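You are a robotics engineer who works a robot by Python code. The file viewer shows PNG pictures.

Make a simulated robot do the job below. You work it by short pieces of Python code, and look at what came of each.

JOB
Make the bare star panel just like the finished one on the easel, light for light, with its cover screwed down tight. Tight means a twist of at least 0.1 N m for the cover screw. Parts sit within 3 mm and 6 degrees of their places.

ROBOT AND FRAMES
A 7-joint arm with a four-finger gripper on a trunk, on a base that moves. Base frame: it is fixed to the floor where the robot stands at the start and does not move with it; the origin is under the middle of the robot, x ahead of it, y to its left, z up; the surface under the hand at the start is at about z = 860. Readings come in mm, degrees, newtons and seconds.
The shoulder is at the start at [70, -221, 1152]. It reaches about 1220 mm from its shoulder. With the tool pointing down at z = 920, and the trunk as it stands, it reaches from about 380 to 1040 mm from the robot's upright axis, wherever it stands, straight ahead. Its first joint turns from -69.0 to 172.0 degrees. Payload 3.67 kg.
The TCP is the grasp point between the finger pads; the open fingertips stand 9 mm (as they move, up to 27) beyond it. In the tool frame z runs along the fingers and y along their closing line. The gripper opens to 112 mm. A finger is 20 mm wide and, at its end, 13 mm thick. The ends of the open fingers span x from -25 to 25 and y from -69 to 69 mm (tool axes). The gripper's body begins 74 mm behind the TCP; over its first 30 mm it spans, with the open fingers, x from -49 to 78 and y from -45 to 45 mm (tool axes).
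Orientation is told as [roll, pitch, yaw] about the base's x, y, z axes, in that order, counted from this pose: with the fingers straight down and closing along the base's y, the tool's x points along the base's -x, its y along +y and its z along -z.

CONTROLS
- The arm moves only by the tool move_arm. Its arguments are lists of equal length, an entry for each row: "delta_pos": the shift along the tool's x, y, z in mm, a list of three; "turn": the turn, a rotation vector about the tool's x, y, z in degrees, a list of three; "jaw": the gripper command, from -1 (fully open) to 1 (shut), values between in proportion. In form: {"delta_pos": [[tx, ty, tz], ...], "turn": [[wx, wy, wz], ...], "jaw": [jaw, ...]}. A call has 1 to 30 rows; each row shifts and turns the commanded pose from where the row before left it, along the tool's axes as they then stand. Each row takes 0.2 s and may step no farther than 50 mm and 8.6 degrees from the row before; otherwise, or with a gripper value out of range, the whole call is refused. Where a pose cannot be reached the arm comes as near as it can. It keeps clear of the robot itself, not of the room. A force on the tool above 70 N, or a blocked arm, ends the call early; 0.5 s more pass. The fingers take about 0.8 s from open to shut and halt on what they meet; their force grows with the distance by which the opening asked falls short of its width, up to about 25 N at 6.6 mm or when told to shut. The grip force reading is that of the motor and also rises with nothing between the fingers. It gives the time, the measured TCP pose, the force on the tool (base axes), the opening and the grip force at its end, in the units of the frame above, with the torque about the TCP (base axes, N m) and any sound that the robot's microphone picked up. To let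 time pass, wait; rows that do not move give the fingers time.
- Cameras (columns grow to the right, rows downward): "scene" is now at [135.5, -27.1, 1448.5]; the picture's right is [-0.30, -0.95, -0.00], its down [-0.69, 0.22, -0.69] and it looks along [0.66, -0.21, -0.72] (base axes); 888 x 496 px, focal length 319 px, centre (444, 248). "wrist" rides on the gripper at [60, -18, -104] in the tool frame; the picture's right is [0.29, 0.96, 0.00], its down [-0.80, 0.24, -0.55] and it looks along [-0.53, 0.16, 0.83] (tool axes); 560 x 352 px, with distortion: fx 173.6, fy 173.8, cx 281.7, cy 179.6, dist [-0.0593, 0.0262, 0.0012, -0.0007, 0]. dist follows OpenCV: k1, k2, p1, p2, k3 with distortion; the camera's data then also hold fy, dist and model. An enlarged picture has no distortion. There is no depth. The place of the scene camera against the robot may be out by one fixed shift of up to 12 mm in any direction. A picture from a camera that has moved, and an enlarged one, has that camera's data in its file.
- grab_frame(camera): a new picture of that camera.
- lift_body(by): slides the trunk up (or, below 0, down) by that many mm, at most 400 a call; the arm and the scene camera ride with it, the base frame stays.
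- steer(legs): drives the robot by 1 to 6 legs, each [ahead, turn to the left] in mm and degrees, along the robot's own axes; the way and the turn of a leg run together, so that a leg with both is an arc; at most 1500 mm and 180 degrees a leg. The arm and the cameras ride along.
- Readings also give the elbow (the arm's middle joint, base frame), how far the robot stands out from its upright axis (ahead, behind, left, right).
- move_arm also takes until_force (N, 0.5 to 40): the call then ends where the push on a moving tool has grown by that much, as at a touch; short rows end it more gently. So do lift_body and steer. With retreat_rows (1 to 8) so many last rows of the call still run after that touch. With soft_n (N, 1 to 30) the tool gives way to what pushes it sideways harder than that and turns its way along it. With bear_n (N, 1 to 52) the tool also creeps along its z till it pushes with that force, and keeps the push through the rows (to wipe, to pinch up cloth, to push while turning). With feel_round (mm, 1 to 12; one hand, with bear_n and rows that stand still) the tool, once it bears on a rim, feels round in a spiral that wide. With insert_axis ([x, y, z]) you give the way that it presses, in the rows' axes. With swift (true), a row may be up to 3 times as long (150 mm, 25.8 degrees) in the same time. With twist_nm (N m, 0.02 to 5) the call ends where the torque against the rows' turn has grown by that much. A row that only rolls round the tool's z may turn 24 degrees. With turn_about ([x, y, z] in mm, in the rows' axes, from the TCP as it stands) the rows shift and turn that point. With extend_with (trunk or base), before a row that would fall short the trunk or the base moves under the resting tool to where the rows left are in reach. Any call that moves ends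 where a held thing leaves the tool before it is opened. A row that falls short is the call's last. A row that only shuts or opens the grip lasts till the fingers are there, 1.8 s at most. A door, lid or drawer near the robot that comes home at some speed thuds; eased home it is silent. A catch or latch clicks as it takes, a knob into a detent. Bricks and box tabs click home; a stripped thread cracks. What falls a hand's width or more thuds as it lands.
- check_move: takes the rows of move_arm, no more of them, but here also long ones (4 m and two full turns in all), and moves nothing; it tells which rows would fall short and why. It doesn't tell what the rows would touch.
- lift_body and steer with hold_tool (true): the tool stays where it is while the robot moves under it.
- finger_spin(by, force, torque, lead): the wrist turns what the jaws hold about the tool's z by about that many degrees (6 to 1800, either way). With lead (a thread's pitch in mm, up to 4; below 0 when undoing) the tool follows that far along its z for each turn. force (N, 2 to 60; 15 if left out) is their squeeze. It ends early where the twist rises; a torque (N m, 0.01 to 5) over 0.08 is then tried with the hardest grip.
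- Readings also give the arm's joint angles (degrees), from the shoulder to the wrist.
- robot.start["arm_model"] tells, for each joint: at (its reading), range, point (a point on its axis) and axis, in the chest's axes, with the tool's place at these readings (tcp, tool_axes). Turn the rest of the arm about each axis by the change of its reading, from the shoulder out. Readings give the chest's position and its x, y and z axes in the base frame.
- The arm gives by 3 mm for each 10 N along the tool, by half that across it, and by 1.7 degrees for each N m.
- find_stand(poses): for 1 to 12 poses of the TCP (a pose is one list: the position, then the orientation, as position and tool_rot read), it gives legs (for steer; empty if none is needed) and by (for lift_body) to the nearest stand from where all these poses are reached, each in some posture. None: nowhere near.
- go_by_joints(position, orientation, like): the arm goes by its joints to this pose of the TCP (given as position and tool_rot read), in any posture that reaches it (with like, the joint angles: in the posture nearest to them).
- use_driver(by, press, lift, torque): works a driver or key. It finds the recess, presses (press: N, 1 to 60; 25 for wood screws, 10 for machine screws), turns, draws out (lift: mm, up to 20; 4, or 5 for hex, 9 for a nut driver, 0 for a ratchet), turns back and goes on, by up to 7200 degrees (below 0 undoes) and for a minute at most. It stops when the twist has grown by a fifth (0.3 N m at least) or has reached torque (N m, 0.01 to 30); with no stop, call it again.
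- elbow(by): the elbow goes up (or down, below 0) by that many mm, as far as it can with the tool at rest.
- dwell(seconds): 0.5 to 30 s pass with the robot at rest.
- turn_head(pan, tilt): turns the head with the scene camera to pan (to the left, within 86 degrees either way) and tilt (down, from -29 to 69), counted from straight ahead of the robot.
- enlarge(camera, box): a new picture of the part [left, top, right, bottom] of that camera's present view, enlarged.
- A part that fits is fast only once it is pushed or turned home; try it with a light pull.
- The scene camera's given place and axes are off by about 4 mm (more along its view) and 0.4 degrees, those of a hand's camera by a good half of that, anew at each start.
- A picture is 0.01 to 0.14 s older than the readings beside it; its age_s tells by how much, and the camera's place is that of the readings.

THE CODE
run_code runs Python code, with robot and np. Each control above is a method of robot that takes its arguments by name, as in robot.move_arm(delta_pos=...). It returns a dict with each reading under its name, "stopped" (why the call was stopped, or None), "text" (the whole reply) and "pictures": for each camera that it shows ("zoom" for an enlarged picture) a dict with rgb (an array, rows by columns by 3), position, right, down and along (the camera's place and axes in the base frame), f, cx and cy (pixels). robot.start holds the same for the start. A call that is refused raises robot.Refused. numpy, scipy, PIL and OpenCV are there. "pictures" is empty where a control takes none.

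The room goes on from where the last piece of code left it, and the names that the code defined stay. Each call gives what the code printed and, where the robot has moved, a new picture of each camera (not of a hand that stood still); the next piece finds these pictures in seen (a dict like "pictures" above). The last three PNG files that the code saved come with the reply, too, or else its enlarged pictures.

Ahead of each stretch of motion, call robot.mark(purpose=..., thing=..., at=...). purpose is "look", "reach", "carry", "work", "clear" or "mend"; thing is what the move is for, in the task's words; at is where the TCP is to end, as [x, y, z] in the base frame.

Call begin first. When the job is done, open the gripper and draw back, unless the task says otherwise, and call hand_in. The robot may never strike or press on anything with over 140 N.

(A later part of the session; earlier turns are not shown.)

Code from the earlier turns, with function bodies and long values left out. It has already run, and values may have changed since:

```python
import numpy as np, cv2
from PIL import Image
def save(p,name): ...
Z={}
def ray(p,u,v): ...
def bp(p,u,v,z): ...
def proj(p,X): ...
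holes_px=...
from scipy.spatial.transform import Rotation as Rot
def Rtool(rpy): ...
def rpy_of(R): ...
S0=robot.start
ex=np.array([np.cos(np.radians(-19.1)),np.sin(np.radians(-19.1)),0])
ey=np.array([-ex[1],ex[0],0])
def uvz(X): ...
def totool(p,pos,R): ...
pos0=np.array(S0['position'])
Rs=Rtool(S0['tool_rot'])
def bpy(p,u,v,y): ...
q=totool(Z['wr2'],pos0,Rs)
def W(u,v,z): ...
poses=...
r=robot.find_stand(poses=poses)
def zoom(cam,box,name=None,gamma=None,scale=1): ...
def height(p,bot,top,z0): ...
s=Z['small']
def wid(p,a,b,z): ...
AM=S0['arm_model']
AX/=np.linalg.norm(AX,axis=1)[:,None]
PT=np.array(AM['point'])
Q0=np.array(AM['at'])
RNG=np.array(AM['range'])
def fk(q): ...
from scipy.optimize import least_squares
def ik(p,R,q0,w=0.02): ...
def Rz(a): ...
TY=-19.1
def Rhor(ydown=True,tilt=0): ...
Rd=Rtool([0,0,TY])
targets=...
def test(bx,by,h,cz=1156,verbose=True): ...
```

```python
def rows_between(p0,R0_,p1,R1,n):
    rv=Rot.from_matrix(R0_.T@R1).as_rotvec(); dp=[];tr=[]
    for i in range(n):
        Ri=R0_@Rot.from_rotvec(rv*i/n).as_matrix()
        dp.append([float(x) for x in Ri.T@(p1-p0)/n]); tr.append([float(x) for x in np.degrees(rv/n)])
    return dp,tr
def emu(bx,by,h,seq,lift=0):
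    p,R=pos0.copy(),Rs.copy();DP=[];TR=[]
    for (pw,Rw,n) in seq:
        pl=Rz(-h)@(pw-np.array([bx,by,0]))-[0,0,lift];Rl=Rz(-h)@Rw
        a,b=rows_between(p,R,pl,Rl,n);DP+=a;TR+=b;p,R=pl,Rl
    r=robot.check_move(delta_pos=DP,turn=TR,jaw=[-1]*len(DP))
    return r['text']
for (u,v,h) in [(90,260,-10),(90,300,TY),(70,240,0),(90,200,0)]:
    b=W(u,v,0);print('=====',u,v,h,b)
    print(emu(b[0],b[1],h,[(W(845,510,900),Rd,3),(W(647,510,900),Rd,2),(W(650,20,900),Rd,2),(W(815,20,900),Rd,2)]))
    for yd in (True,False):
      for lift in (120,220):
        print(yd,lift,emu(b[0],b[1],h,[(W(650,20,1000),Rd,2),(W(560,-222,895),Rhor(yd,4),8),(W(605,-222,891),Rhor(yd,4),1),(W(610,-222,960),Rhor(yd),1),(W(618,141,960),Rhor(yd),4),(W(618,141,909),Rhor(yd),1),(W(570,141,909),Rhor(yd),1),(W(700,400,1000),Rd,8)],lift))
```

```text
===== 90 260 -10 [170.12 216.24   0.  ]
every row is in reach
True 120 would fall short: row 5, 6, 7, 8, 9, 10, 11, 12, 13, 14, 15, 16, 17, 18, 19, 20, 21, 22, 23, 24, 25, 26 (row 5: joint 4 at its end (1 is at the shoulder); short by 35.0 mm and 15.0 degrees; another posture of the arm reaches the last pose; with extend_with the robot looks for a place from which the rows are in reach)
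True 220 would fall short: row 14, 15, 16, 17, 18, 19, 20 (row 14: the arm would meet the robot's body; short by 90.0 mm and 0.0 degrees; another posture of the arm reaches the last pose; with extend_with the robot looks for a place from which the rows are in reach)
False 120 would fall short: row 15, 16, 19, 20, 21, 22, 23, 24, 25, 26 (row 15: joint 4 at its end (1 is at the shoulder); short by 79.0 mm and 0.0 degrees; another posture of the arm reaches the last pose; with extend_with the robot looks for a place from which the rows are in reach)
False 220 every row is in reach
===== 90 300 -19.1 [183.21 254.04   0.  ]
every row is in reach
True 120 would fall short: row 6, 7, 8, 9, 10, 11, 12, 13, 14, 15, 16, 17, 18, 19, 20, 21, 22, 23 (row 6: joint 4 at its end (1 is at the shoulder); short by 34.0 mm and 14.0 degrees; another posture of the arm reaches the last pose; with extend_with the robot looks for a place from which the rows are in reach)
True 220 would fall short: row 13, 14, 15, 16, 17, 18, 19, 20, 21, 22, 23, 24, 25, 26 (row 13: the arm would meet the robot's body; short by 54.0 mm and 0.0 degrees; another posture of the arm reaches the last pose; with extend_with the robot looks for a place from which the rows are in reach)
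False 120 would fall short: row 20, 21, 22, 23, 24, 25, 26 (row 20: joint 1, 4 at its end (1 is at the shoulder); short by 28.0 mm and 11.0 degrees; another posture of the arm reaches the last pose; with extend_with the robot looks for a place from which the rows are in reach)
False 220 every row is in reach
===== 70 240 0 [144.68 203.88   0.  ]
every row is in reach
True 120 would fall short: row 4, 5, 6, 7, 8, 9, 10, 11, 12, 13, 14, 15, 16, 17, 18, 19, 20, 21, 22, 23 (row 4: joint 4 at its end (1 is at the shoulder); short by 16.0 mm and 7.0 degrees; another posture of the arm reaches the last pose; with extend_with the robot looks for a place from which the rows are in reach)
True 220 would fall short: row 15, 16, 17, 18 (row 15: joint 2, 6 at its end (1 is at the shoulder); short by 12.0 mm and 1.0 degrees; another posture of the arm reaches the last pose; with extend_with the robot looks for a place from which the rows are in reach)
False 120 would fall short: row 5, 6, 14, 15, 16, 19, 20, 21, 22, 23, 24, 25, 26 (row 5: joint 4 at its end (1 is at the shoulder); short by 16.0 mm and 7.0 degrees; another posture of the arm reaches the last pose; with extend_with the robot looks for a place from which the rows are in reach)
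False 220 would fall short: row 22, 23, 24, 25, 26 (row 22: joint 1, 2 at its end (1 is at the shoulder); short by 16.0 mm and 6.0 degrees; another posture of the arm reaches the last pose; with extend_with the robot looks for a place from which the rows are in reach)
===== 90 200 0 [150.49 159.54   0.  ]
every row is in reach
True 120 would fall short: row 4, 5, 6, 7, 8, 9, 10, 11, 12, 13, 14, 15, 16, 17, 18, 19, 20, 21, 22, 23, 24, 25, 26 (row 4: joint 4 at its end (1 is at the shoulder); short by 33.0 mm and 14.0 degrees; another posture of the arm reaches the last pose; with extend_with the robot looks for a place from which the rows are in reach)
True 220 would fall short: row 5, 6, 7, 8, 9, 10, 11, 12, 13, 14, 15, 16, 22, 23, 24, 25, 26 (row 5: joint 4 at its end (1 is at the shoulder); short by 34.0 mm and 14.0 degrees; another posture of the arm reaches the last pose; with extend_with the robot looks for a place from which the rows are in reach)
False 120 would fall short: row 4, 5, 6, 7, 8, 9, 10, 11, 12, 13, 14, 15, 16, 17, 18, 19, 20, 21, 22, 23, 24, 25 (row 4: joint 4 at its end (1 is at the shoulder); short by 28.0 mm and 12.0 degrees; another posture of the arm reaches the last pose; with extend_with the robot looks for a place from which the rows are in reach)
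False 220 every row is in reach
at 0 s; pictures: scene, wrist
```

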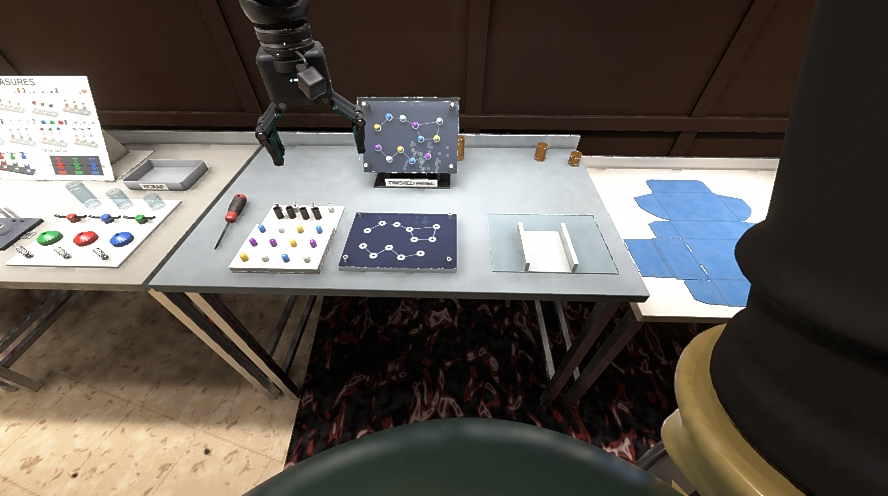

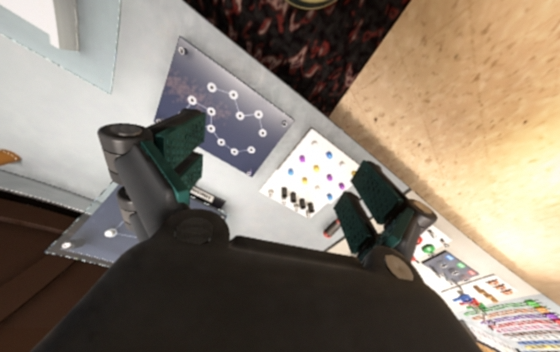

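```python
from scipy.ndimage import map_coordinates, gaussian_filter
import pickle
def projd(p,X):
    X=np.asarray(X,float)-p['position']; z=X@p['along']; x=(X@p['right'])/z; y=(X@p['down'])/z
    if 'dist' in p and p['dist'] is not None:
        k1,k2,p1,p2,k3=p['dist']; r2=x*x+y*y; g=1+k1*r2+k2*r2*r2+k3*r2**3
        x,y=x*g+2*p1*x*y+p2*(r2+2*x*x),y*g+p1*(r2+2*y*y)+2*p2*x*y
    return np.stack([p['cx']+p['f']*x,p['cy']+p.get('fy',p['f'])*y],-1)
def frame(cam): return robot.grab_frame(camera=cam)['pictures'][cam]
def zoom_at(cam,full,X,k=6,name=None,**kw):
    H,Wd=full['rgb'].shape[:2]; c=projd(full,X); w,h=Wd/k,H/k
    l=np.clip(c[0]-w/2,0,Wd-w);t=np.clip(c[1]-h/2,0,H-h)
    return zoom(cam,[l,t,l+w,t+h],name,**kw)
def bpn(p,uv,z):
    uv=np.asarray(uv,float)
    d=np.outer((uv[:,0]-p['cx'])/p['f'],p['right'])+np.outer((uv[:,1]-p['cy'])/p['f'],p['down'])+p['along']
    return p['position']+d*((z-p['position'][2])/d[:,2])[:,None]
def edges(img,pts,nrm,span,pol=0):
    # subpixel strongest edge along nrm; img HxW or HxWx3 float
    s=np.arange(-span,span+.01,0.25); P_=pts[:,None,:]+s[None,:,None]*nrm[:,None,:]
    if img.ndim==2:
        v=map_coordinates(img,[P_[...,1],P_[...,0]],order=1,mode='nearest'); g=np.gradient(v,axis=1)*4
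        g=np.abs(g) if pol==0 else g*pol
    else:
        g=np.sqrt(sum((np.gradient(map_coordinates(img[...,c],[P_[...,1],P_[...,0]],order=1,mode='nearest'),axis=1)*4)**2 for c in range(3)))
    g=gaussian_filter(g,(0,2)); i=np.clip(g.argmax(1),1,len(s)-2); a=np.arange(len(i))
    y0,y1,y2=g[a,i-1],g[a,i],g[a,i+1]; den=y0-2*y1+y2
    off=np.clip(np.where(den<0,0.5*(y0-y2)/np.where(den<0,den,-1),0),-1,1)
    H,Wd=img.shape[:2]; ok=(i>1)&(i<len(s)-2)&(pts[:,0]>2)&(pts[:,0]<Wd-3)&(pts[:,1]>2)&(pts[:,1]<H-3)
    return pts+(s[i]+off*0.25)[:,None]*nrm,np.where(ok,y1,0)
def circ3(C,r,th): return np.asarray(C)+r*np.stack([np.cos(th),np.sin(th),0*th],1)
def fit_circle(p,C,r,pol=-1,spans=(3,1.5,0.8),fixr=False,th=None,color=False,minG=4):
    img=p['rgb'].astype(float); img=gaussian_filter(img,(0.7,0.7,0)); 
    if not color: img=img.mean(2)
    C=np.array(C,float); th=np.linspace(0,2*np.pi,90,endpoint=False) if th is None else th
    for sp_ in spans:
        a=proj(p,circ3(C,r,th)); t=proj(p,circ3(C,r,th+.01))-a; b=proj(p,circ3(C,r+1,th))-a
        n=np.stack([t[:,1],-t[:,0]],1);n/=np.linalg.norm(n,axis=1)[:,None]; n*=np.sign((n*b).sum(1))[:,None]
        sc=np.median((n*b).sum(1)); e,g=edges(img,a,n,max(2,sp_*sc),pol); ok=g>max(minG,0.3*np.percentile(g,80))
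        if ok.sum()<15: return None
        E=bpn(p,e[ok],C[2])[:,:2]
        f=lambda x: np.linalg.norm(E-x[:2],axis=1)-(r if fixr else x[2])
        s=least_squares(f,[C[0],C[1],r],loss='cauchy',f_scale=0.12); C[:2]=s.x[:2]; r=r if fixr else s.x[2]
    res=np.abs(s.fun); return dict(C=C,r=r,inl=(res<0.3).sum()/len(th),rms=np.sqrt(np.mean(res[res<0.3]**2)) if (res<0.3).any() else 9)
def find_blob(p,C,rad=9.4,search=9):
    # coarse search for a ring (bright ring, dark centre, dark outside) round C
    img=p['rgb'].astype(float).mean(2); th=np.linspace(0,2*np.pi,24,endpoint=False); best=(-1e9,None)
    g=np.arange(-search,search+.1,1.); D=np.array([[a,b,0] for a in g for b in g])
    def samp(r):
        q=proj(p,(C+D)[:,None,:]+circ3([0,0,0],r,th)[None]); return map_coordinates(img,[q[...,1],q[...,0]],order=1,mode='nearest').mean(1)
    sc=2*samp(6.6)-samp(2)-samp(11.5); i=sc.argmax(); return C+D[i],sc[i]
H0=np.array([bp(Z['panel'],*uv,875) for uv in holes_px])
VIEWS=[]
def measure_rings(cam,Hs,idx=range(12),search=9,k=6,rd=None,verbose=True):
    full=frame(cam); obs={}; H_,W_=full['rgb'].shape[:2]; zs=[]
    for i in idx:
        c=projd(full,Hs[i])
        if (Hs[i]-full['position'])@full['along']<20 or not(8<c[0]<W_-8 and 8<c[1]<H_-8): continue
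        p=zoom_at(cam,full,Hs[i],k)
        C,sc=find_blob(p,Hs[i],search=search)
        f=fit_circle(p,C,9.2) if sc>60 else None
        if f and f['inl']>0.6 and 8.3<f['r']<10.2:
            d=f['C']-p['position']; obs[('H',i)]=np.array([d@p['right'],d@p['down']])/(d@p['along'])
            if verbose: print(cam,i,f['C'],round(f['r'],2),round(f['inl'],2),round(f['rms'],3))
    v=dict(cam=cam,position=full['position'],right=full['right'],down=full['down'],along=full['along'],obs=obs,rd=rd)
    VIEWS.append(v); return v
v=measure_rings('scene',H0); v=measure_rings('wrist',H0,search=14)
T0={}
for i,b in enumerate([[205,185,353,268],[205,215,353,298],[325,197,473,280],[480,200,628,283],[480,205,560,250],[550,205,630,250],[480,240,560,285],[550,240,630,285]]): T0[i]=zoom('scene',b)
full=frame('wrist'); TW0=[zoom_at('wrist',full,X) for X in (W(680,430,880),W(810,430,880),W(700,-200,890))]
for i in range(3): Image.fromarray(TW0[i]['rgb']).save(f'w{i}.png')
```

```text
scene 0 [778.19 -18.49 875.  ] 9.18 1.0 0.063
scene 1 [795.31 -60.45 875.  ] 9.18 0.98 0.065
scene 2 [778.55 -96.98 875.  ] 9.21 0.99 0.084
scene 3 [ 749.93 -125.18  875.  ] 9.19 0.97 0.081
scene 4 [ 738.41 -195.38  875.  ] 9.21 0.98 0.077
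scene 5 [ 695.83 -172.08  875.  ] 9.2 0.99 0.068
scene 6 [ 708.95 -127.87  875.  ] 9.21 0.98 0.068
scene 7 [725.46  -0.08 875.  ] 9.19 0.99 0.061
scene 8 [684.86 -19.82 875.  ] 9.2 0.98 0.068
scene 9 [700.19 -61.2  875.  ] 9.19 0.98 0.07
scene 10 [658.92 -82.86 875.  ] 9.21 0.99 0.068
scene 11 [ 657.14 -131.08  875.  ] 9.22 0.99 0.069
wrist 0 [778.54 -13.06 875.  ] 9.3 1.0 0.041
wrist 1 [795.99 -55.27 875.  ] 9.35 0.99 0.039
wrist 2 [778.89 -92.07 875.  ] 9.3 0.99 0.043
wrist 3 [ 750.09 -120.46  875.  ] 9.32 0.97 0.046
wrist 5 [ 695.49 -167.49  875.  ] 9.29 0.98 0.046
wrist 6 [ 708.7  -123.25  875.  ] 9.28 0.99 0.054
wrist 7 [725.16   5.23 875.  ] 9.28 1.0 0.042
wrist 8 [684.3  -14.78 875.  ] 9.25 0.99 0.044
wrist 9 [699.74 -56.29 875.  ] 9.28 0.98 0.048
wrist 10 [658.25 -78.2  875.  ] 9.23 1.0 0.044
wrist 11 [ 656.5  -126.35  875.  ] 9.28 0.99 0.043
at 0 s; pictures: w0.png, w1.png, w2.png
```

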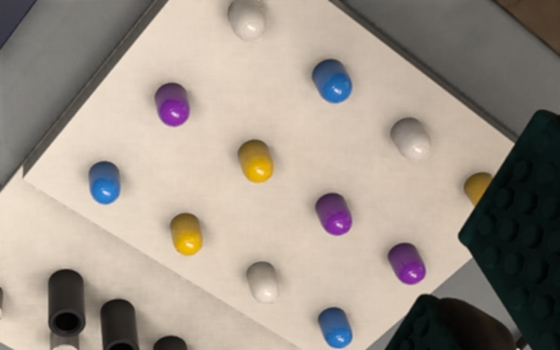

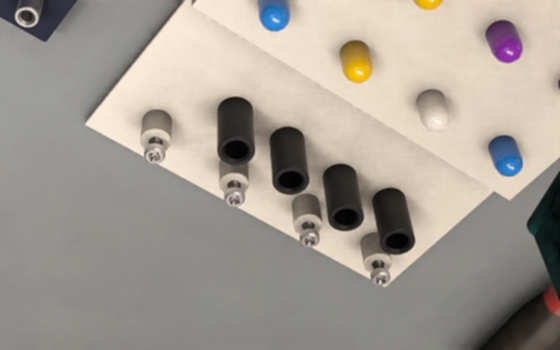

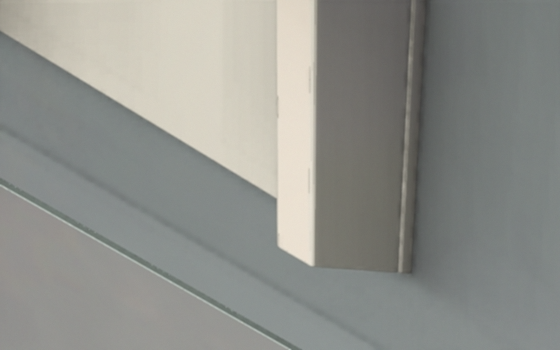

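```python
def sim_legs(legs):
    x=y=h=0.
    for a,t in legs:
        t=np.radians(t)
        if abs(t)<1e-6: x+=a*np.cos(h);y+=a*np.sin(h)
        else: x+=a/t*(np.sin(h+t)-np.sin(h));y+=-a/t*(np.cos(h+t)-np.cos(h))
        h+=t
    return np.array([x,y,np.degrees(h)])
s=least_squares(lambda x: sim_legs([[35,x[0]],[x[1],0],[35,-10-x[0]]])[:2]-[168,216],[60,200])
legs=[[35,float(s.x[0])],[float(s.x[1]),0],[35,float(-10-s.x[0])]];print(legs,sim_legs(legs))
robot.mark(purpose='reach',thing='lights on the tray',at=[798,132,1195])
r=robot.steer(legs=legs); print(r['text']); LAST=r
```

```text
[[35, 59.55139425828522], [215.30083304420987, 0], [35, -69.55139425828523]] [168. 216. -10.]
time_s: 7.4
position: [800.2, 130.1, 1196.7]
tool_rot: [0.0, -0.1, -10.2]
wrist_force: [0.3, 0.2, 0.4]
torque: [-0.01, 0.02, -0.01]
gripper_width: 111.8
grasp_force: 0.1
joint angles: [162.2, -3.2, 26.1, 104.5, -5.8, -58.3, 28.9]
elbow: [395.1, -1.9, 1635.8]
trunk travel left (down, up): [-600.0, 240.0]
robot x, y, heading: [171.9, 217.1, -10.2]
stands out: [702.0, 280.0, 300.0, 300.0]
chest position: [170.3, 218.1, 1156.2]
chest axes: [[0.9839, -0.1788, -0.0001], [0.1788, 0.9839, 0.0], [0.0001, 0.0, 1.0]]
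head pan, tilt: [-17.5, 46.3]
at 7 s; pictures: scene, wrist
```

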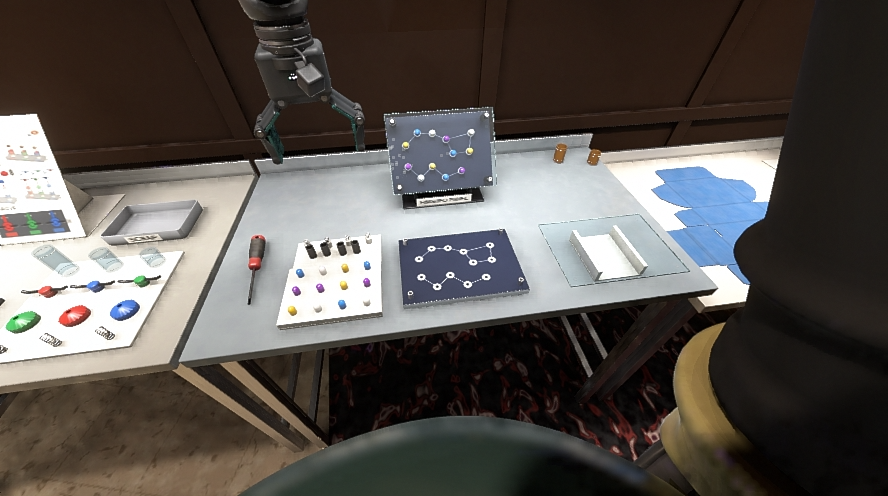

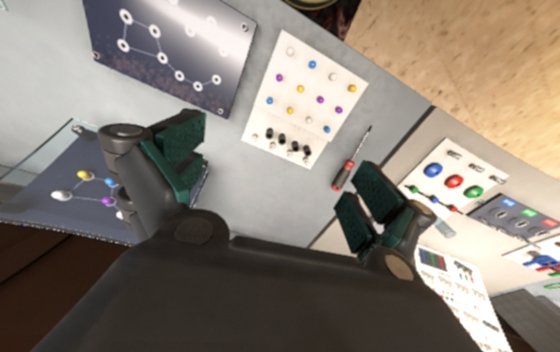

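```python
v=measure_rings('scene',H0,search=12); v=measure_rings('wrist',H0,search=14)
def camtool(r,p=None):
    p=p or r['pictures']['wrist']; q=totool(p,np.array(r['position']),Rtool(r['tool_rot'])); return q['position'],q['right'],q['along']
np.set_printoptions(precision=3)
print(camtool(S0));print(camtool(LAST,frame('wrist')));print(LAST['pictures'].keys())
print({k:v for k,v in frame('scene').items() if k!='rgb'})
e=zoom('scene',[370,103,518,200],'e')
T1={}
T1[0]=zoom('scene',[260,228,408,330],'t1')
T1[1]=zoom('scene',[535,205,700,290],'t2')
```

```text
scene 0 [777.73 -17.93 875.  ] 9.2 1.0 0.057
scene 1 [794.94 -59.97 875.  ] 9.19 0.99 0.075
scene 2 [778.07 -96.59 875.  ] 9.21 0.99 0.069
scene 3 [ 749.28 -124.87  875.  ] 9.24 0.94 0.076
scene 4 [ 737.74 -195.22  875.  ] 9.23 0.97 0.069
scene 5 [ 694.98 -171.95  875.  ] 9.23 0.99 0.064
scene 6 [ 708.17 -127.62  875.  ] 9.23 0.99 0.076
scene 7 [724.9    0.39 875.  ] 9.2 1.0 0.055
scene 8 [684.19 -19.46 875.  ] 9.19 0.98 0.057
scene 9 [699.51 -60.89 875.  ] 9.2 0.98 0.062
scene 10 [658.13 -82.67 875.  ] 9.22 0.97 0.059
scene 11 [ 656.27 -130.96  875.  ] 9.21 0.99 0.06
wrist 0 [776.52 -12.94 875.  ] 9.21 1.0 0.043
wrist 1 [794.06 -55.03 875.  ] 9.26 0.99 0.048
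wrist 2 [777.13 -91.88 875.  ] 9.24 0.99 0.05
wrist 3 [ 748.4  -120.17  875.  ] 9.24 0.98 0.045
wrist 4 [ 736.92 -190.73  875.  ] 9.29 0.98 0.059
wrist 5 [ 693.99 -167.38  875.  ] 9.23 0.98 0.055
wrist 6 [ 707.18 -122.95  875.  ] 9.21 0.98 0.057
wrist 7 [723.44   5.35 875.  ] 9.14 0.9 0.045
wrist 8 [682.75 -14.56 875.  ] 9.16 0.83 0.048
wrist 9 [698.23 -56.16 875.  ] 9.15 0.98 0.047
(array([  59.3,  -17.8, -102.8]), array([ 0.288,  0.958, -0.001]), array([-0.531,  0.16 ,  0.832]))
(array([  59.913,  -16.705, -102.405]), array([ 0.287,  0.958, -0.   ]), array([-0.529,  0.159,  0.834]))
dict_keys([])
{'position': array([ 298.3,  166.6, 1448.5]), 'right': array([-0.466, -0.885,  0.   ]), 'down': array([-0.64 ,  0.337, -0.69 ]), 'along': array([ 0.611, -0.322, -0.724]), 'f': 318.7, 'cx': 444.0, 'cy': 248.0, 'age_s': 0.045}
at 7 s; pictures: e.png, t1.png, t2.png
```

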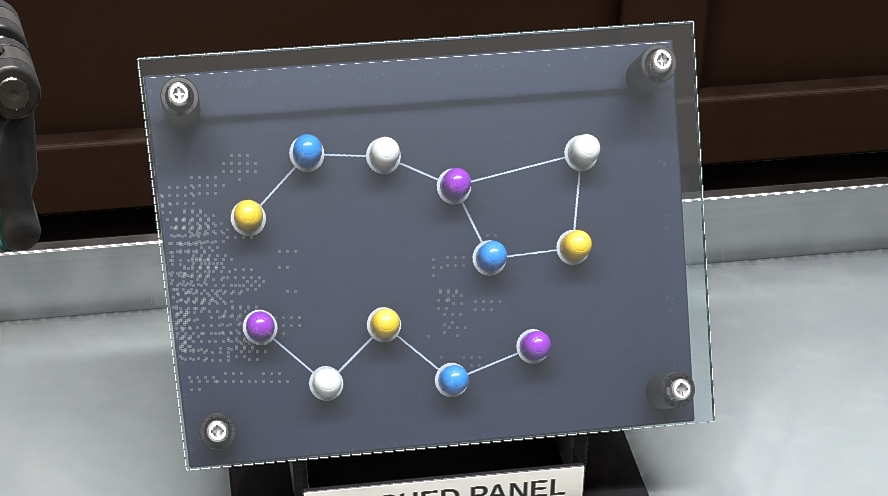

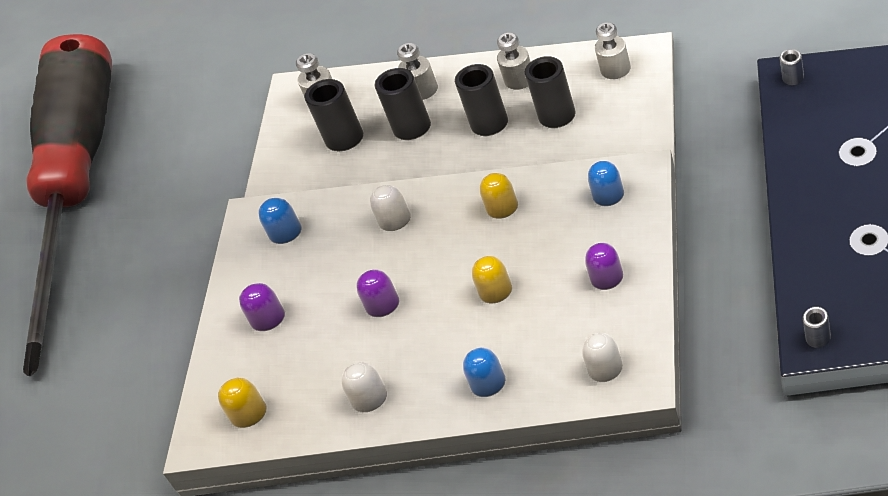

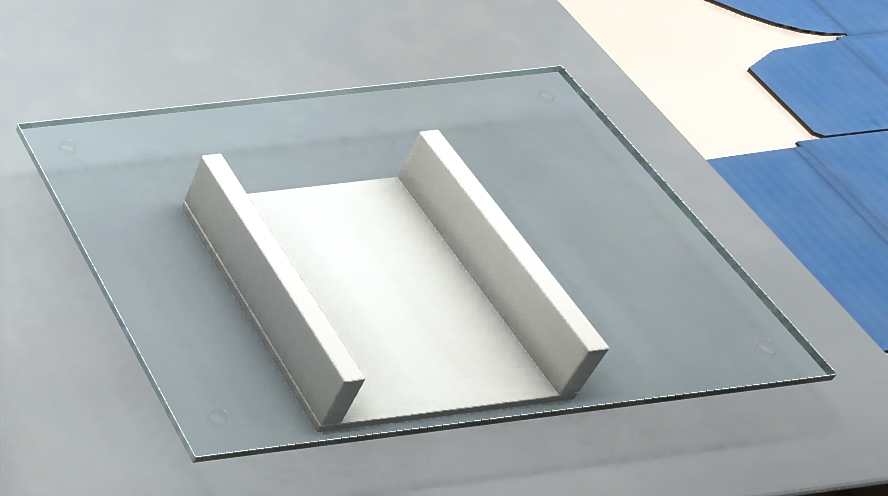

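```python
TH=np.linspace(0,2*np.pi,72,endpoint=False)
def solid(prof): return np.concatenate([circ3([0,0,z],r,TH) for r,z in prof])
def led_model(r=7.5,h=20.,d=7.5):
    a=np.linspace(0,np.pi/2,10); return solid([(r,-h/2)]+[(r*np.cos(t),h/2-d+d*np.sin(t)) for t in a])
def cyl_model(r,h): return solid([(r,-h/2),(r,h/2)])
def hull_pts(q,step=2.):
    h=cv2.convexHull(q.astype(np.float32))[:,0,:].astype(float); h=np.r_[h,h[:1]]
    L=np.r_[0,np.cumsum(np.linalg.norm(np.diff(h,axis=0),axis=1))]; s=np.arange(0,L[-1],max(step,L[-1]/150))
    pts=np.stack([np.interp(s,L,h[:,0]),np.interp(s,L,h[:,1])],1); i=np.clip(np.searchsorted(L,s,side='right')-1,0,len(h)-2)
    t=h[i+1]-h[i]; n=np.stack([t[:,1],-t[:,0]],1); n/=np.linalg.norm(n,axis=1)[:,None]+1e-9
    n*=np.sign(((pts-pts.mean(0))*n).sum(1))[:,None]; return pts,n
def fit_solid(p,C,model,par=(),free=False,spans=(3,1.5,0.8),minG=2.5,draw=None,R=None):
    img=gaussian_filter(p['rgb'].astype(float),(0.7,0.7,0)); C=np.array(C,float); par=np.array(par,float)
    M=lambda pr:(model(*pr) if R is None else model(*pr)@R.T)
    sc=p['f']/((C-p['position'])@p['along'])
    for sp_ in spans:
        pts,n=hull_pts(proj(p,C+M(par))); e,g=edges(img,pts,n,max(2,sp_*sc)); ok=g>max(minG,0.2*np.percentile(g,80))
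        if ok.sum()<12: return None
        e,n2=e[ok],n[ok]; M0=M(par)
        def f(x):
            q=proj(p,np.r_[x[:2],C[2]]+(M(x[2:]) if free else M0)); return ((e*n2).sum(1)-(n2@q.T).max(1))/sc
        s=least_squares(f,np.r_[C[:2],par] if free else C[:2],loss='cauchy',f_scale=0.15,diff_step=None); C[:2]=s.x[:2]
        if free: par=s.x[2:]
    res=np.abs(s.fun)
    if draw is not None:
        for a in hull_pts(proj(p,C+M(par)),4)[0]: cv2.circle(draw,(int(round(a[0])),int(round(a[1]))),0,(255,0,0),-1)
    return dict(C=C,par=par,inl=(res<0.3).sum()/len(pts),rms=np.sqrt(np.mean(res[res<0.3]**2)) if (res<0.3).any() else 9)
t=T1[0]; dr=t['rgb'].copy()
ledpx=[(280,220),(390,207),(498,195),(606,183),(261,306),(377,292),(491,279),(604,265),(241,401),(364,386),(484,371),(602,356)]
LEDCOL=['b','w','y','b','p','p','y','p','y','w','b','w']
L0=[]
for uv,c in zip(ledpx,LEDCOL):
    f=fit_solid(t,bp(t,*uv,889),led_model,(7.5,20,7.5),free=True,draw=dr); print(c,uvz(f['C']),f['par'],round(f['inl'],2),round(f['rms'],3)); L0.append(f['C'])
SP0=[]
for uv in [(334,114),(403,103),(481,99),(550,91)]:
    f=fit_solid(t,bp(t,*uv,880),cyl_model,(9.8,32),free=True,draw=dr); print(uvz(f['C']),f['par'],round(f['inl'],2),round(f['rms'],3)); SP0.append(f['C'])
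L0=np.array(L0);SP0=np.array(SP0)
Image.fromarray(dr).save('d.png')
print('block',height(t,(675,420),(675,408),864),height(t,(178,492),(164,473),864))
```

```text
b [728.358 508.488 889.   ] [ 7.285 21.077  8.925] 1.0 0.054
w [728.68  458.642 889.   ] [ 7.317 21.83   9.89 ] 0.9 0.08
y [728.483 408.592 889.   ] [ 7.288 21.143  9.03 ] 1.0 0.072
b [728.576 358.673 889.   ] [ 7.315 21.112  9.254] 1.0 0.051
p [678.553 508.616 889.   ] [ 7.317 20.953  8.704] 1.0 0.075
p [678.612 458.681 889.   ] [ 7.282 21.055  9.064] 1.0 0.045
y [678.728 408.729 889.   ] [ 7.298 21.351  9.509] 1.0 0.068
p [678.814 358.772 889.   ] [ 7.309 21.278  9.59 ] 1.0 0.048
y [628.71  508.704 889.   ] [ 7.298 21.132  8.727] 1.0 0.071
w [628.171 458.494 889.   ] [ 7.297 19.626  6.84 ] 0.75 0.063
b [628.906 408.852 889.   ] [ 7.296 21.381  9.531] 1.0 0.055
w [628.261 358.658 889.   ] [ 7.364 19.437  7.035] 0.83 0.084
[800.324 494.908 880.   ] [ 9.361 33.054] 0.99 0.05
[803.012 461.614 880.   ] [ 9.363 33.124] 0.87 0.053
[799.85  422.541 880.   ] [ 9.344 33.135] 1.0 0.047
[800.226 388.353 880.   ] [ 9.349 33.156] 0.98 0.061
block (array([606.876, 330.828, 864.   ]), np.float64(8.886927516939977), np.float64(1.2775196905894861)) (array([603.184, 537.478, 864.   ]), np.float64(15.46070329436202), np.float64(0.010371264245804401))
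at 7 s; pictures: d.png
```

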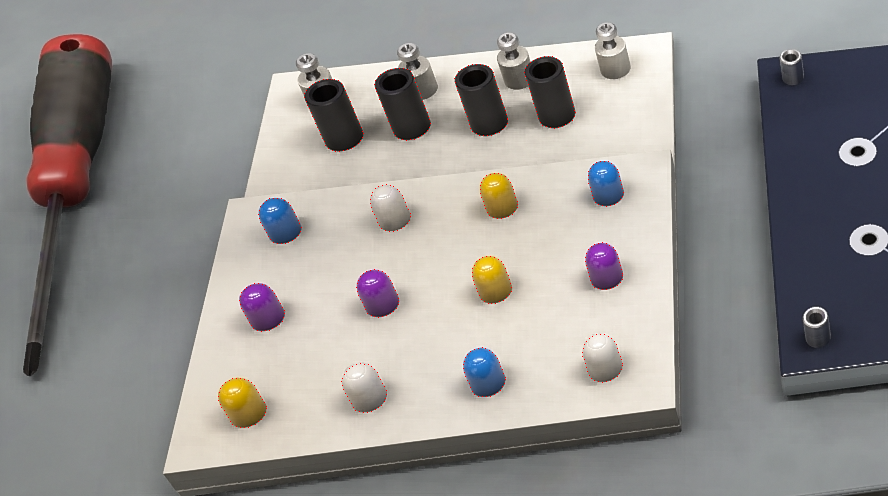

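```python
DELTA=dict(scene=np.zeros(6),wrist=np.zeros(6))
def camR(p):
    M=np.stack([p['right'],p['down'],p['along']],1); U,_,Vt=np.linalg.svd(M); return U@Vt
def corr(p,cam,d=None):
    d=DELTA[cam] if d is None else d; Rg=camR(p); Rt=Rg@Rot.from_rotvec(np.radians(d[3:])).as_matrix()
    q=dict(p); q['position']=np.array(p['position'])+Rg@d[:3]; q['right'],q['down'],q['along']=Rt.T; return q
def nrm(p,X): d=X-p['position']; return np.array([d@p['right'],d@p['down']])/(d@p['along'])
PTS={('H',i):H0[i].copy() for i in range(12)}
PTS.update({('L',i):L0[i].copy() for i in range(12)});PTS.update({('S',i):SP0[i].copy() for i in range(4)})
LEDP=(7.3,21.1,9.1);SPP=(9.35,33.1)
def meas(p,key,spans=(3,1.5,0.8),search=0,draw=None):
    C=PTS[key]
    if key[0]=='H':
        if search: C,sc=find_blob(p,C,search=search)
        f=fit_circle(p,C,9.2,spans=spans); ok=f and f['inl']>0.7 and 8.8<f['r']<9.6
    elif key[0]=='L': f=fit_solid(p,C,led_model,LEDP,spans=spans,draw=draw); ok=f and f['inl']>0.75
    elif key[0]=='S': f=fit_solid(p,C,cyl_model,SPP,spans=spans,draw=draw); ok=f and f['inl']>0.7
    return f if ok else None
def BA(verbose=True,views=None):
    views=views or VIEWS
    keys=sorted({k for v in views for k in v['obs']}); ki={k:i for i,k in enumerate(keys)}; nk=len(keys); nv=len(views)
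    pre=[(v['cam'],camR(v),np.array(v['position']),np.array([ki[k] for k in v['obs']],int),np.array(list(v['obs'].values())).reshape(-1,2)) for v in views]
    grp=[np.array([ki[k] for k in keys if k[0]==g],int) for g in 'HLSPK']; X0=np.array([PTS[k] for k in keys])
    def parts(x):
        D=dict(scene=x[:6],wrist=x[6:12]); X=x[12:12+3*nk].reshape(-1,3); E=x[12+3*nk:].reshape(-1,6); out=[]
        for (cam,Rg,pg,ii,o),e in zip(pre,E):
            d=D[cam]+e; Rt=Rg@Rot.from_rotvec(np.radians(d[3:])).as_matrix(); Y=(X[ii]-pg-Rg@d[:3])@Rt
            out.append(((Y[:,:2]/Y[:,2:]-o)*Y[:,2:]))
        return D,X,E,out
    def f(x):
        D,X,E,out=parts(x)
        r=[o.ravel()/0.1 for o in out]
        r+=[D['scene']/np.array([8,8,8,.4,.4,.4]),D['wrist']/np.array([2.5,2.5,2.5,.25,.25,.25]),(E/np.array([.08,.08,.08,.01,.01,.01])).ravel(),((X-X0)/30).ravel()]
        r+=[(X[g,2]-X[g,2].mean())/0.03 for g in grp if len(g)>1]
        for fn in EXTRA: r.append(fn(D,{k:X[i] for k,i in ki.items()}))
        return np.concatenate(r)
    s=least_squares(f,np.r_[DELTA['scene'],DELTA['wrist'],X0.ravel(),np.zeros(6*nv)],loss='soft_l1',f_scale=2.5,max_nfev=25)
    D,X,E,out=parts(s.x); DELTA.update({k:v.copy() for k,v in D.items()}); PTS.update({k:X[i].copy() for k,i in ki.items()})
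    cov=np.linalg.inv(s.jac.T@s.jac); sd=np.sqrt(np.diag(cov))
    if verbose:
        print('scene',D['scene'],sd[:6]);print('wrist',D['wrist'],sd[6:12])
        for v,o,e in list(zip(views,out,E))[-8:]: print(v['cam'],len(o),'rms',np.sqrt((o**2).mean()).round(3) if len(o) else None,e)
        for g,n in zip(grp,'HLSPK'):
            if len(g): print(n,'z',X[g,2].mean().round(2),'sd',sd[12+3*g[0]:15+3*g[0]])
EXTRA=[]
def add_from(v,p,keys,**kw):
    q=corr(p,v['cam']); n=0
    for k in keys:
        c=proj(q,PTS[k]); H_,W_=p['rgb'].shape[:2]
        if 15<c[0]<W_-15 and 15<c[1]<H_-15:
            f=meas(q,k,**kw)
            if f: v['obs'][k]=nrm(q,f['C']); n+=1
    return n
LK=[('L',i) for i in range(12) if LEDCOL[i]!='w']; SK=[('S',i) for i in range(4)]; HK=[('H',i) for i in range(12)]
print(add_from(VIEWS[2],T1[0],LK+SK),add_from(VIEWS[0],T0[0],LK+SK))
BA()
def observe(cam,keys,k=6,store=True,verbose=False,**kw):
    full=frame(cam); fc=corr(full,cam); H_,W_=full['rgb'].shape[:2]
    v=dict(cam=cam,position=full['position'],right=full['right'],down=full['down'],along=full['along'],obs={}); dev={}
    for key in keys:
        X=PTS[key]
        if (X-fc['position'])@fc['along']<20 or np.abs(nrm(fc,X)).max()>2: continue
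        c=projd(fc,X)
        if not(8<c[0]<W_-8 and 8<c[1]<H_-8): continue
        dist=np.linalg.norm(X-fc['position']); kk=k if cam=='scene' else min(k,max(2.5,dist/38))
        q=corr(zoom_at(cam,fc,X,kk),cam); f=meas(q,key,**kw)
        if f: v['obs'][key]=nrm(q,f['C']); dev[key]=f['C']-X
    if store and v['obs']: VIEWS.append(v)
    if verbose:
        for key,d in dev.items(): print(cam,key,d[:2])
    return v,dev
v,dev=observe('wrist',LK+SK,store=False,verbose=True); VIEWS[3]['obs'].update(v['obs'])
print(add_from(VIEWS[1],TW0[0],LK),add_from(VIEWS[1],TW0[1],SK))
BA()
```

```text
13 13
scene [ 0.83   2.355  0.651  0.204 -0.366 -0.201] [2.666 2.507 2.854 0.054 0.085 0.082]
wrist [-2.096  0.982  1.506  0.174  0.15  -0.184] [2.262 2.083 2.241 0.075 0.084 0.1  ]
scene 25 rms 0.026 [-0.018 -0.069  0.012  0.014 -0.004  0.007]
wrist 11 rms 0.044 [ 0.027 -0.059 -0.025  0.009  0.002  0.001]
scene 25 rms 0.021 [ 0.018  0.069 -0.012 -0.014  0.004 -0.007]
wrist 10 rms 0.054 [-0.029  0.061  0.026 -0.009 -0.002 -0.001]
H z 877.02 sd [1.857 1.987 2.438]
L z 889.33 sd [2.2   2.428 2.441]
S z 881.66 sd [2.106 2.327 2.459]
wrist ('L', 0) [-1.054 -0.997]
wrist ('L', 4) [-0.848 -1.177]
wrist ('L', 5) [-0.751 -1.05 ]
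wrist ('L', 6) [-0.651 -0.986]
wrist ('L', 8) [-0.739 -1.206]
wrist ('L', 10) [-0.509 -0.923]
wrist ('S', 0) [-1.291 -0.58 ]
wrist ('S', 1) [-1.283 -0.434]
wrist ('S', 2) [-1.058 -0.261]
wrist ('S', 3) [-0.98  -0.172]
8 4
scene [-0.7    3.997 -0.691  0.2   -0.344 -0.186] [2.585 2.442 2.739 0.042 0.078 0.082]
wrist [-0.798  1.948  0.797  0.318  0.267 -0.062] [2.152 2.146 2.189 0.041 0.069 0.094]
scene 25 rms 0.038 [-0.041 -0.083 -0.012  0.016 -0.012  0.009]
wrist 23 rms 0.077 [ 0.004 -0.154  0.08   0.015  0.004 -0.014]
scene 25 rms 0.034 [ 0.041  0.083  0.012 -0.016  0.011 -0.009]
wrist 20 rms 0.11 [-0.004  0.158 -0.079 -0.015 -0.003  0.014]
H z 876.42 sd [1.849 1.884 2.423]
L z 889.02 sd [2.178 2.299 2.414]
S z 881.34 sd [2.077 2.2   2.428]
at 7 s; pictures: 148_zoom.png, 149_zoom.png, 150_zoom.png
```

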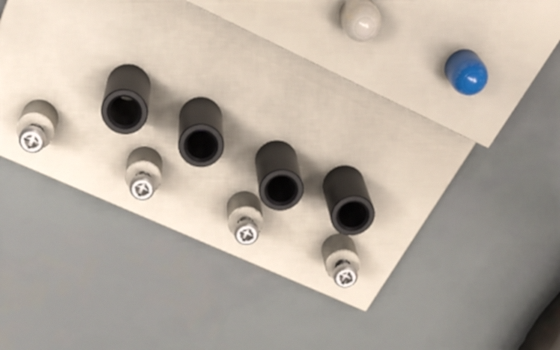

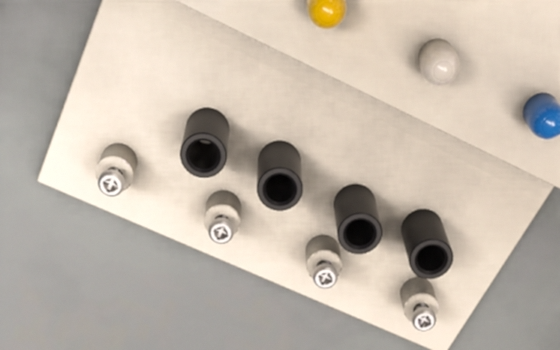

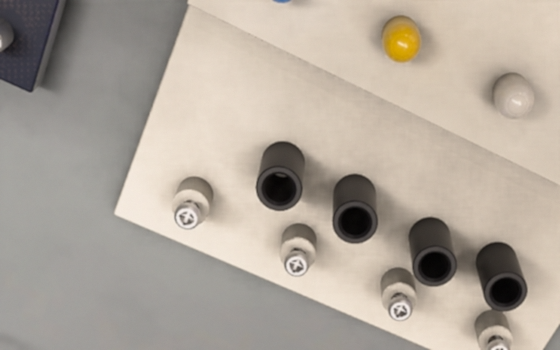

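```python
MS=[]
def add_mount(r,p):
    Rt=Rtool(r['tool_rot']); MS.append((Rt.T@(p['position']-np.array(r['position'])),Rt.T@camR(p)))
add_mount(S0,S0['pictures']['wrist']); add_mount(LAST,frame('wrist'))
def mount(): return np.mean([m[0] for m in MS],0),Rot.from_matrix([m[1] for m in MS]).mean().as_matrix()
MT,MR=mount(); print(MT,MR)
def hand(p=None):
    p=p or frame('wrist'); R=camR(p)@MR.T; return p['position']-R@MT,R
padobs=[((25,-55.9,9),'wl2',(674,100)),((5,-55.9,9),'wl2',(665,298)),((-5,-55.9,9),'wl2',(657,390)),((-25,-55.9,9),'wl2',(649,543)),
 ((25,55.9,9),'wr2',(512,70)),((5,55.9,9),'wr2',(430,202)),((-5,55.9,9),'wr2',(389,264)),((-25,55.9,9),'wr2',(323,368))]
PADO=[(np.array(X,float),np.array([(uv[0]/2-.25-Z[n]['cx'])/Z[n]['f'],(uv[1]/2-.25-Z[n]['cy'])/Z[n]['f']])) for X,n,uv in padobs]
def padres(D,X):
    d=D['wrist']; Rt=MR@Rot.from_rotvec(np.radians(d[3:])).as_matrix(); out=[]
    for Xp,o in PADO:
        Y=(Xp-MT-MR@d[:3])@Rt; out+=list((Y[:2]/Y[2]-o)*Y[2]/0.4)
    return np.array(out)
EXTRA[:]=[padres]; BA(); print(padres(DELTA,None)*0.4)
def fill_white():
    g=np.array([[1,i//4,i%4] for i in range(12)],float); ii=[k[1] for k in LK]
    A=np.linalg.lstsq(g[ii],np.array([PTS[k] for k in LK]),rcond=None)[0]
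    for i in range(12):
        if LEDCOL[i]=='w': PTS[('L',i)]=g[i]@A
fill_white()
CMD=list(hand()); JAW=[-1.]
def jw(w): return float(np.clip(1-w/55.9,-1,1))
def path(wps,step=40.,astep=8.,ease=True,blend=0):
    # wps: (pos,R,jaw); polyline from the commanded pose, eased at both ends; returns absolute rows
    P_=[CMD[0]]+[np.array(w[0],float) for w in wps]; R_=[CMD[1]]+[w[1] for w in wps]; J_=[JAW[0]]+[w[2] for w in wps]
    seg=[max(np.linalg.norm(P_[i+1]-P_[i])/step,np.degrees(Rot.from_matrix(R_[i].T@R_[i+1]).magnitude())/astep,1e-6) for i in range(len(wps))]
    L=np.r_[0,np.cumsum(seg)]; tot=L[-1]
    n=int(np.ceil(tot+(1.1 if ease and tot>0.3 else 0)-1e-9)); n=max(n,1)
    wgt=np.ones(n)
    if ease and n>2: wgt[0]=0.55;wgt[-1]=0.35
    s=np.cumsum(wgt)/wgt.sum()*tot; out=[]
    for x in s:
        i=min(np.searchsorted(L,x-1e-9)-1,len(wps)-1); i=max(i,0); t=(x-L[i])/seg[i]
        out.append((P_[i]+t*(P_[i+1]-P_[i]),R_[i]@Rot.from_rotvec(t*Rot.from_matrix(R_[i].T@R_[i+1]).as_rotvec()).as_matrix(),J_[i]+t*(J_[i+1]-J_[i])))
    return out
def torows(ab,start=None):
    p,R=start or CMD; DP=[];TR=[];J=[]
    for q,Rq,j in ab:
        DP.append([float(x) for x in R.T@(q-p)]);TR.append([float(x) for x in np.degrees(Rot.from_matrix(R.T@Rq).as_rotvec())]);J.append(float(j));p,R=q,Rq
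    return dict(delta_pos=DP,turn=TR,jaw=J)
LOG=[]
def run(ab,quiet=False,**kw):
    global LAST
    r=robot.move_arm(**torows(ab),**kw); LAST=r; CMD[0],CMD[1]=ab[-1][0].copy(),ab[-1][1].copy(); JAW[0]=ab[-1][2]
    p=frame('wrist'); add_mount(r,p); hp,hR=hand(p); er=np.degrees(Rot.from_matrix(hR@CMD[1].T).as_rotvec())
    LOG.append((CMD[0].copy(),hp,er,r['joint angles'],r['wrist_force']))
    if not quiet: print(f"t={r['time_s']} uvz={uvz(hp).round(2)} err={uvz(hp-CMD[0]).round(2)} rot={uvz(er).round(2)} F={uvz(r['wrist_force']).round(1)} T={uvz(r['torque']).round(2)} w={r['gripper_width']} g={r['grasp_force']} stop={r['stopped']}")
    extra=[l for l in r['text'].split('\n') if l.split(':')[0] not in('time_s','position','tool_rot','wrist_force','torque','gripper_width','grasp_force','joint angles','elbow','trunk travel left (down, up)','robot x, y, heading','stands out','chest position','chest axes','head pan, tilt')]
    if extra and not quiet: print('   ',extra)
    return r
UP=np.array([0,0,1.])
for k in sorted(PTS): print(k,uvz(PTS[k]))
L=PTS[('L',10)]; tgt=L+15*ex; tgt[2]=L[2]+10.5+27+22
robot.mark(purpose='reach',thing='blue light',at=[float(x) for x in (tgt-UP*39)])
ab=path([(tgt+UP*60,Rd,jw(26)),(tgt,Rd,jw(26))]); print(robot.check_move(**torows(ab))['text'])
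r=run(ab); print(r['text'])
```

```text
[  59.606  -17.253 -102.602] [[ 0.287 -0.798 -0.53 ]
 [ 0.958  0.239  0.159]
 [-0.    -0.553  0.833]]
scene [ 2.687  6.519 -3.336  0.2   -0.462 -0.308] [0.529 0.563 0.493 0.042 0.037 0.039]
wrist [-0.405 -1.351 -1.297  0.316  0.36  -0.203] [0.184 0.177 0.318 0.041 0.042 0.043]
scene 25 rms 0.037 [-0.042 -0.081 -0.013  0.016 -0.012  0.009]
wrist 23 rms 0.077 [ 0.008 -0.156  0.082  0.016  0.004 -0.014]
scene 25 rms 0.033 [ 0.042  0.082  0.013 -0.016  0.012 -0.009]
wrist 20 rms 0.11 [-0.008  0.164 -0.079 -0.015 -0.004  0.014]
H z 875.61 sd [0.319 0.24  0.471]
L z 888.23 sd [0.407 0.334 0.464]
S z 880.54 sd [0.435 0.33  0.501]
[ 0.189 -0.23  -0.133  0.226  0.128 -0.14  -0.036  0.161  0.273 -0.48  -0.248  0.029  0.093 -0.16  -0.277  0.46 ]
('H', 0) [734.652 241.649 875.604]
('H', 1) [765.026 207.89  875.596]
('H', 2) [761.305 167.719 875.604]
('H', 3) [743.699 131.5   875.601]
('H', 4) [756.318  61.48  875.609]
('H', 5) [708.179  69.053 875.615]
('H', 6) [705.845 115.109 875.604]
('H', 7) [678.612 241.145 875.607]
('H', 8) [646.89  208.809 875.606]
('H', 9) [675.231 174.95  875.608]
('H', 10) [643.534 140.619 875.606]
('H', 11) [657.946  94.688 875.606]
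('L', 0) [721.13  512.655 888.231]
('L', 1) [721.598 462.634 888.231]
('L', 2) [722.038 412.589 888.23 ]
('L', 3) [722.525 362.605 888.23 ]
('L', 4) [671.143 512.275 888.231]
('L', 5) [671.606 462.227 888.231]
('L', 6) [672.046 412.144 888.231]
('L', 7) [672.519 362.205 888.23 ]
('L', 8) [621.083 511.782 888.231]
('L', 9) [621.568 461.795 888.232]
('L', 10) [622.026 411.792 888.233]
('L', 11) [622.494 361.757 888.231]
('S', 0) [792.181 499.242 880.54 ]
('S', 1) [795.115 465.981 880.542]
('S', 2) [792.303 426.929 880.538]
('S', 3) [792.983 392.792 880.538]
every row is in reach
t=10.1 uvz=[636.5  413.18 948.73] err=[-0.53  1.38  0.99] rot=[ 0.11  0.1  -0.18] F=[ 0.7  0.1 -0.1] T=[ 0.03  0.   -0.03] w=26.0 g=0.0 stop=None
    ["joints allow a turn about the tool's z of: [0.0, -270.0]"]
time_s: 10.1
position: [738.2, 182.7, 948.3]
tool_rot: [0.2, 0.2, -19.4]
wrist_force: [0.7, -0.1, -0.1]
torque: [0.03, -0.01, -0.03]
gripper_width: 26.0
grasp_force: 0.0
joint angles: [149.8, -13.5, 27.5, 118.9, -5.9, -28.6, 44.4]
elbow: [501.6, 73.4, 1568.7]
joints allow a turn about the tool's z of: [0.0, -270.0]
trunk travel left (down, up): [-600.0, 240.0]
robot x, y, heading: [172.0, 217.1, -10.1]
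stands out: [635.0, 280.0, 300.0, 302.0]
chest position: [170.5, 218.1, 1156.1]
chest axes: [[0.9841, -0.1778, -0.0002], [0.1778, 0.9841, 0.0], [0.0002, 0.0, 1.0]]
head pan, tilt: [-17.5, 46.3]
at 10 s; pictures: scene, wrist
```

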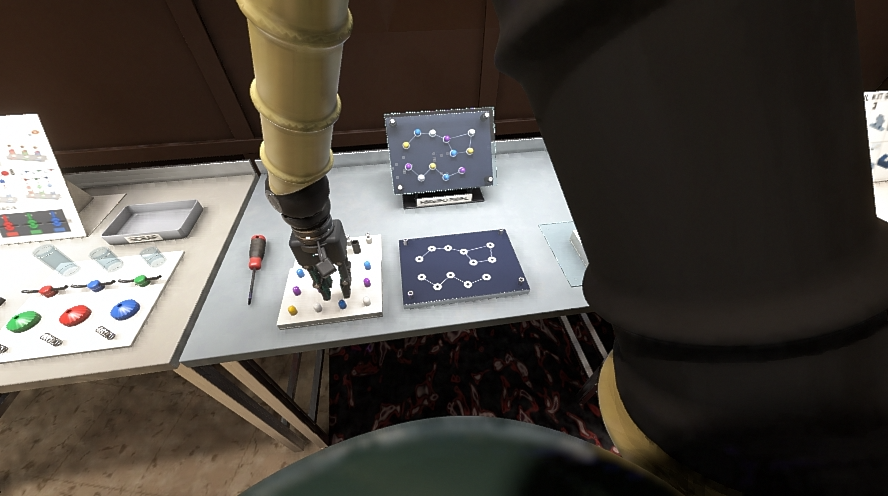

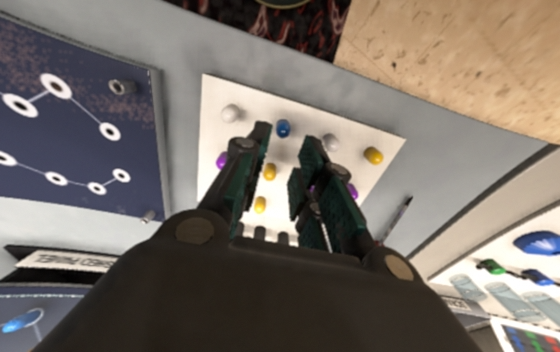

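```python
v,dev=observe('wrist',HK+LK,verbose=True)
v,dev=observe('scene',HK+LK+SK)
MT,MR=mount();print(MT)
BA()
fz=zoom('wrist',[240,105,340,225],'fz',gamma=0.6,scale=2)
full=frame('scene'); sz=zoom_at('scene',corr(full,'scene'),hand()[0],6,'sz',gamma=0.7)
print(fz['f'],fz['cx'],fz['cy'])
```

```text
wrist ('H', 0) [ 0.718 -1.811]
wrist ('H', 1) [ 0.685 -1.959]
wrist ('H', 2) [ 0.632 -2.247]
wrist ('H', 7) [ 0.345 -1.719]
wrist ('H', 8) [ 0.012 -1.995]
wrist ('H', 9) [ 0.14  -2.303]
wrist ('L', 2) [ 1.068 -0.483]
wrist ('L', 6) [ 0.789 -0.242]
wrist ('L', 8) [0.866 0.185]
[  60.079  -17.584 -102.719]
scene [ 1.135  5.71  -2.1    0.206 -0.395 -0.3  ] [0.486 0.486 0.398 0.037 0.037 0.034]
wrist [-0.213 -1.095 -0.852  0.276  0.328 -0.194] [0.167 0.164 0.316 0.026 0.027 0.04 ]
scene 25 rms 0.042 [-0.139 -0.14   0.037  0.033 -0.031  0.011]
wrist 23 rms 0.071 [ 0.019 -0.02   0.069  0.004  0.005 -0.015]
scene 25 rms 0.029 [ 0.074  0.07   0.    -0.011  0.014 -0.01 ]
wrist 20 rms 0.122 [-0.079  0.109 -0.414 -0.002 -0.02   0.015]
wrist 9 rms 0.086 [ 0.026 -0.073  0.149 -0.001  0.011 -0.   ]
scene 19 rms 0.03 [ 0.046  0.051 -0.037 -0.011  0.007 -0.001]
H z 877.08 sd [0.236 0.175 0.324]
L z 889.51 sd [0.259 0.198 0.338]
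S z 881.92 sd [0.275 0.213 0.358]
499.2 255.2 218.2
at 10 s; pictures: fz.png, sz.png
```

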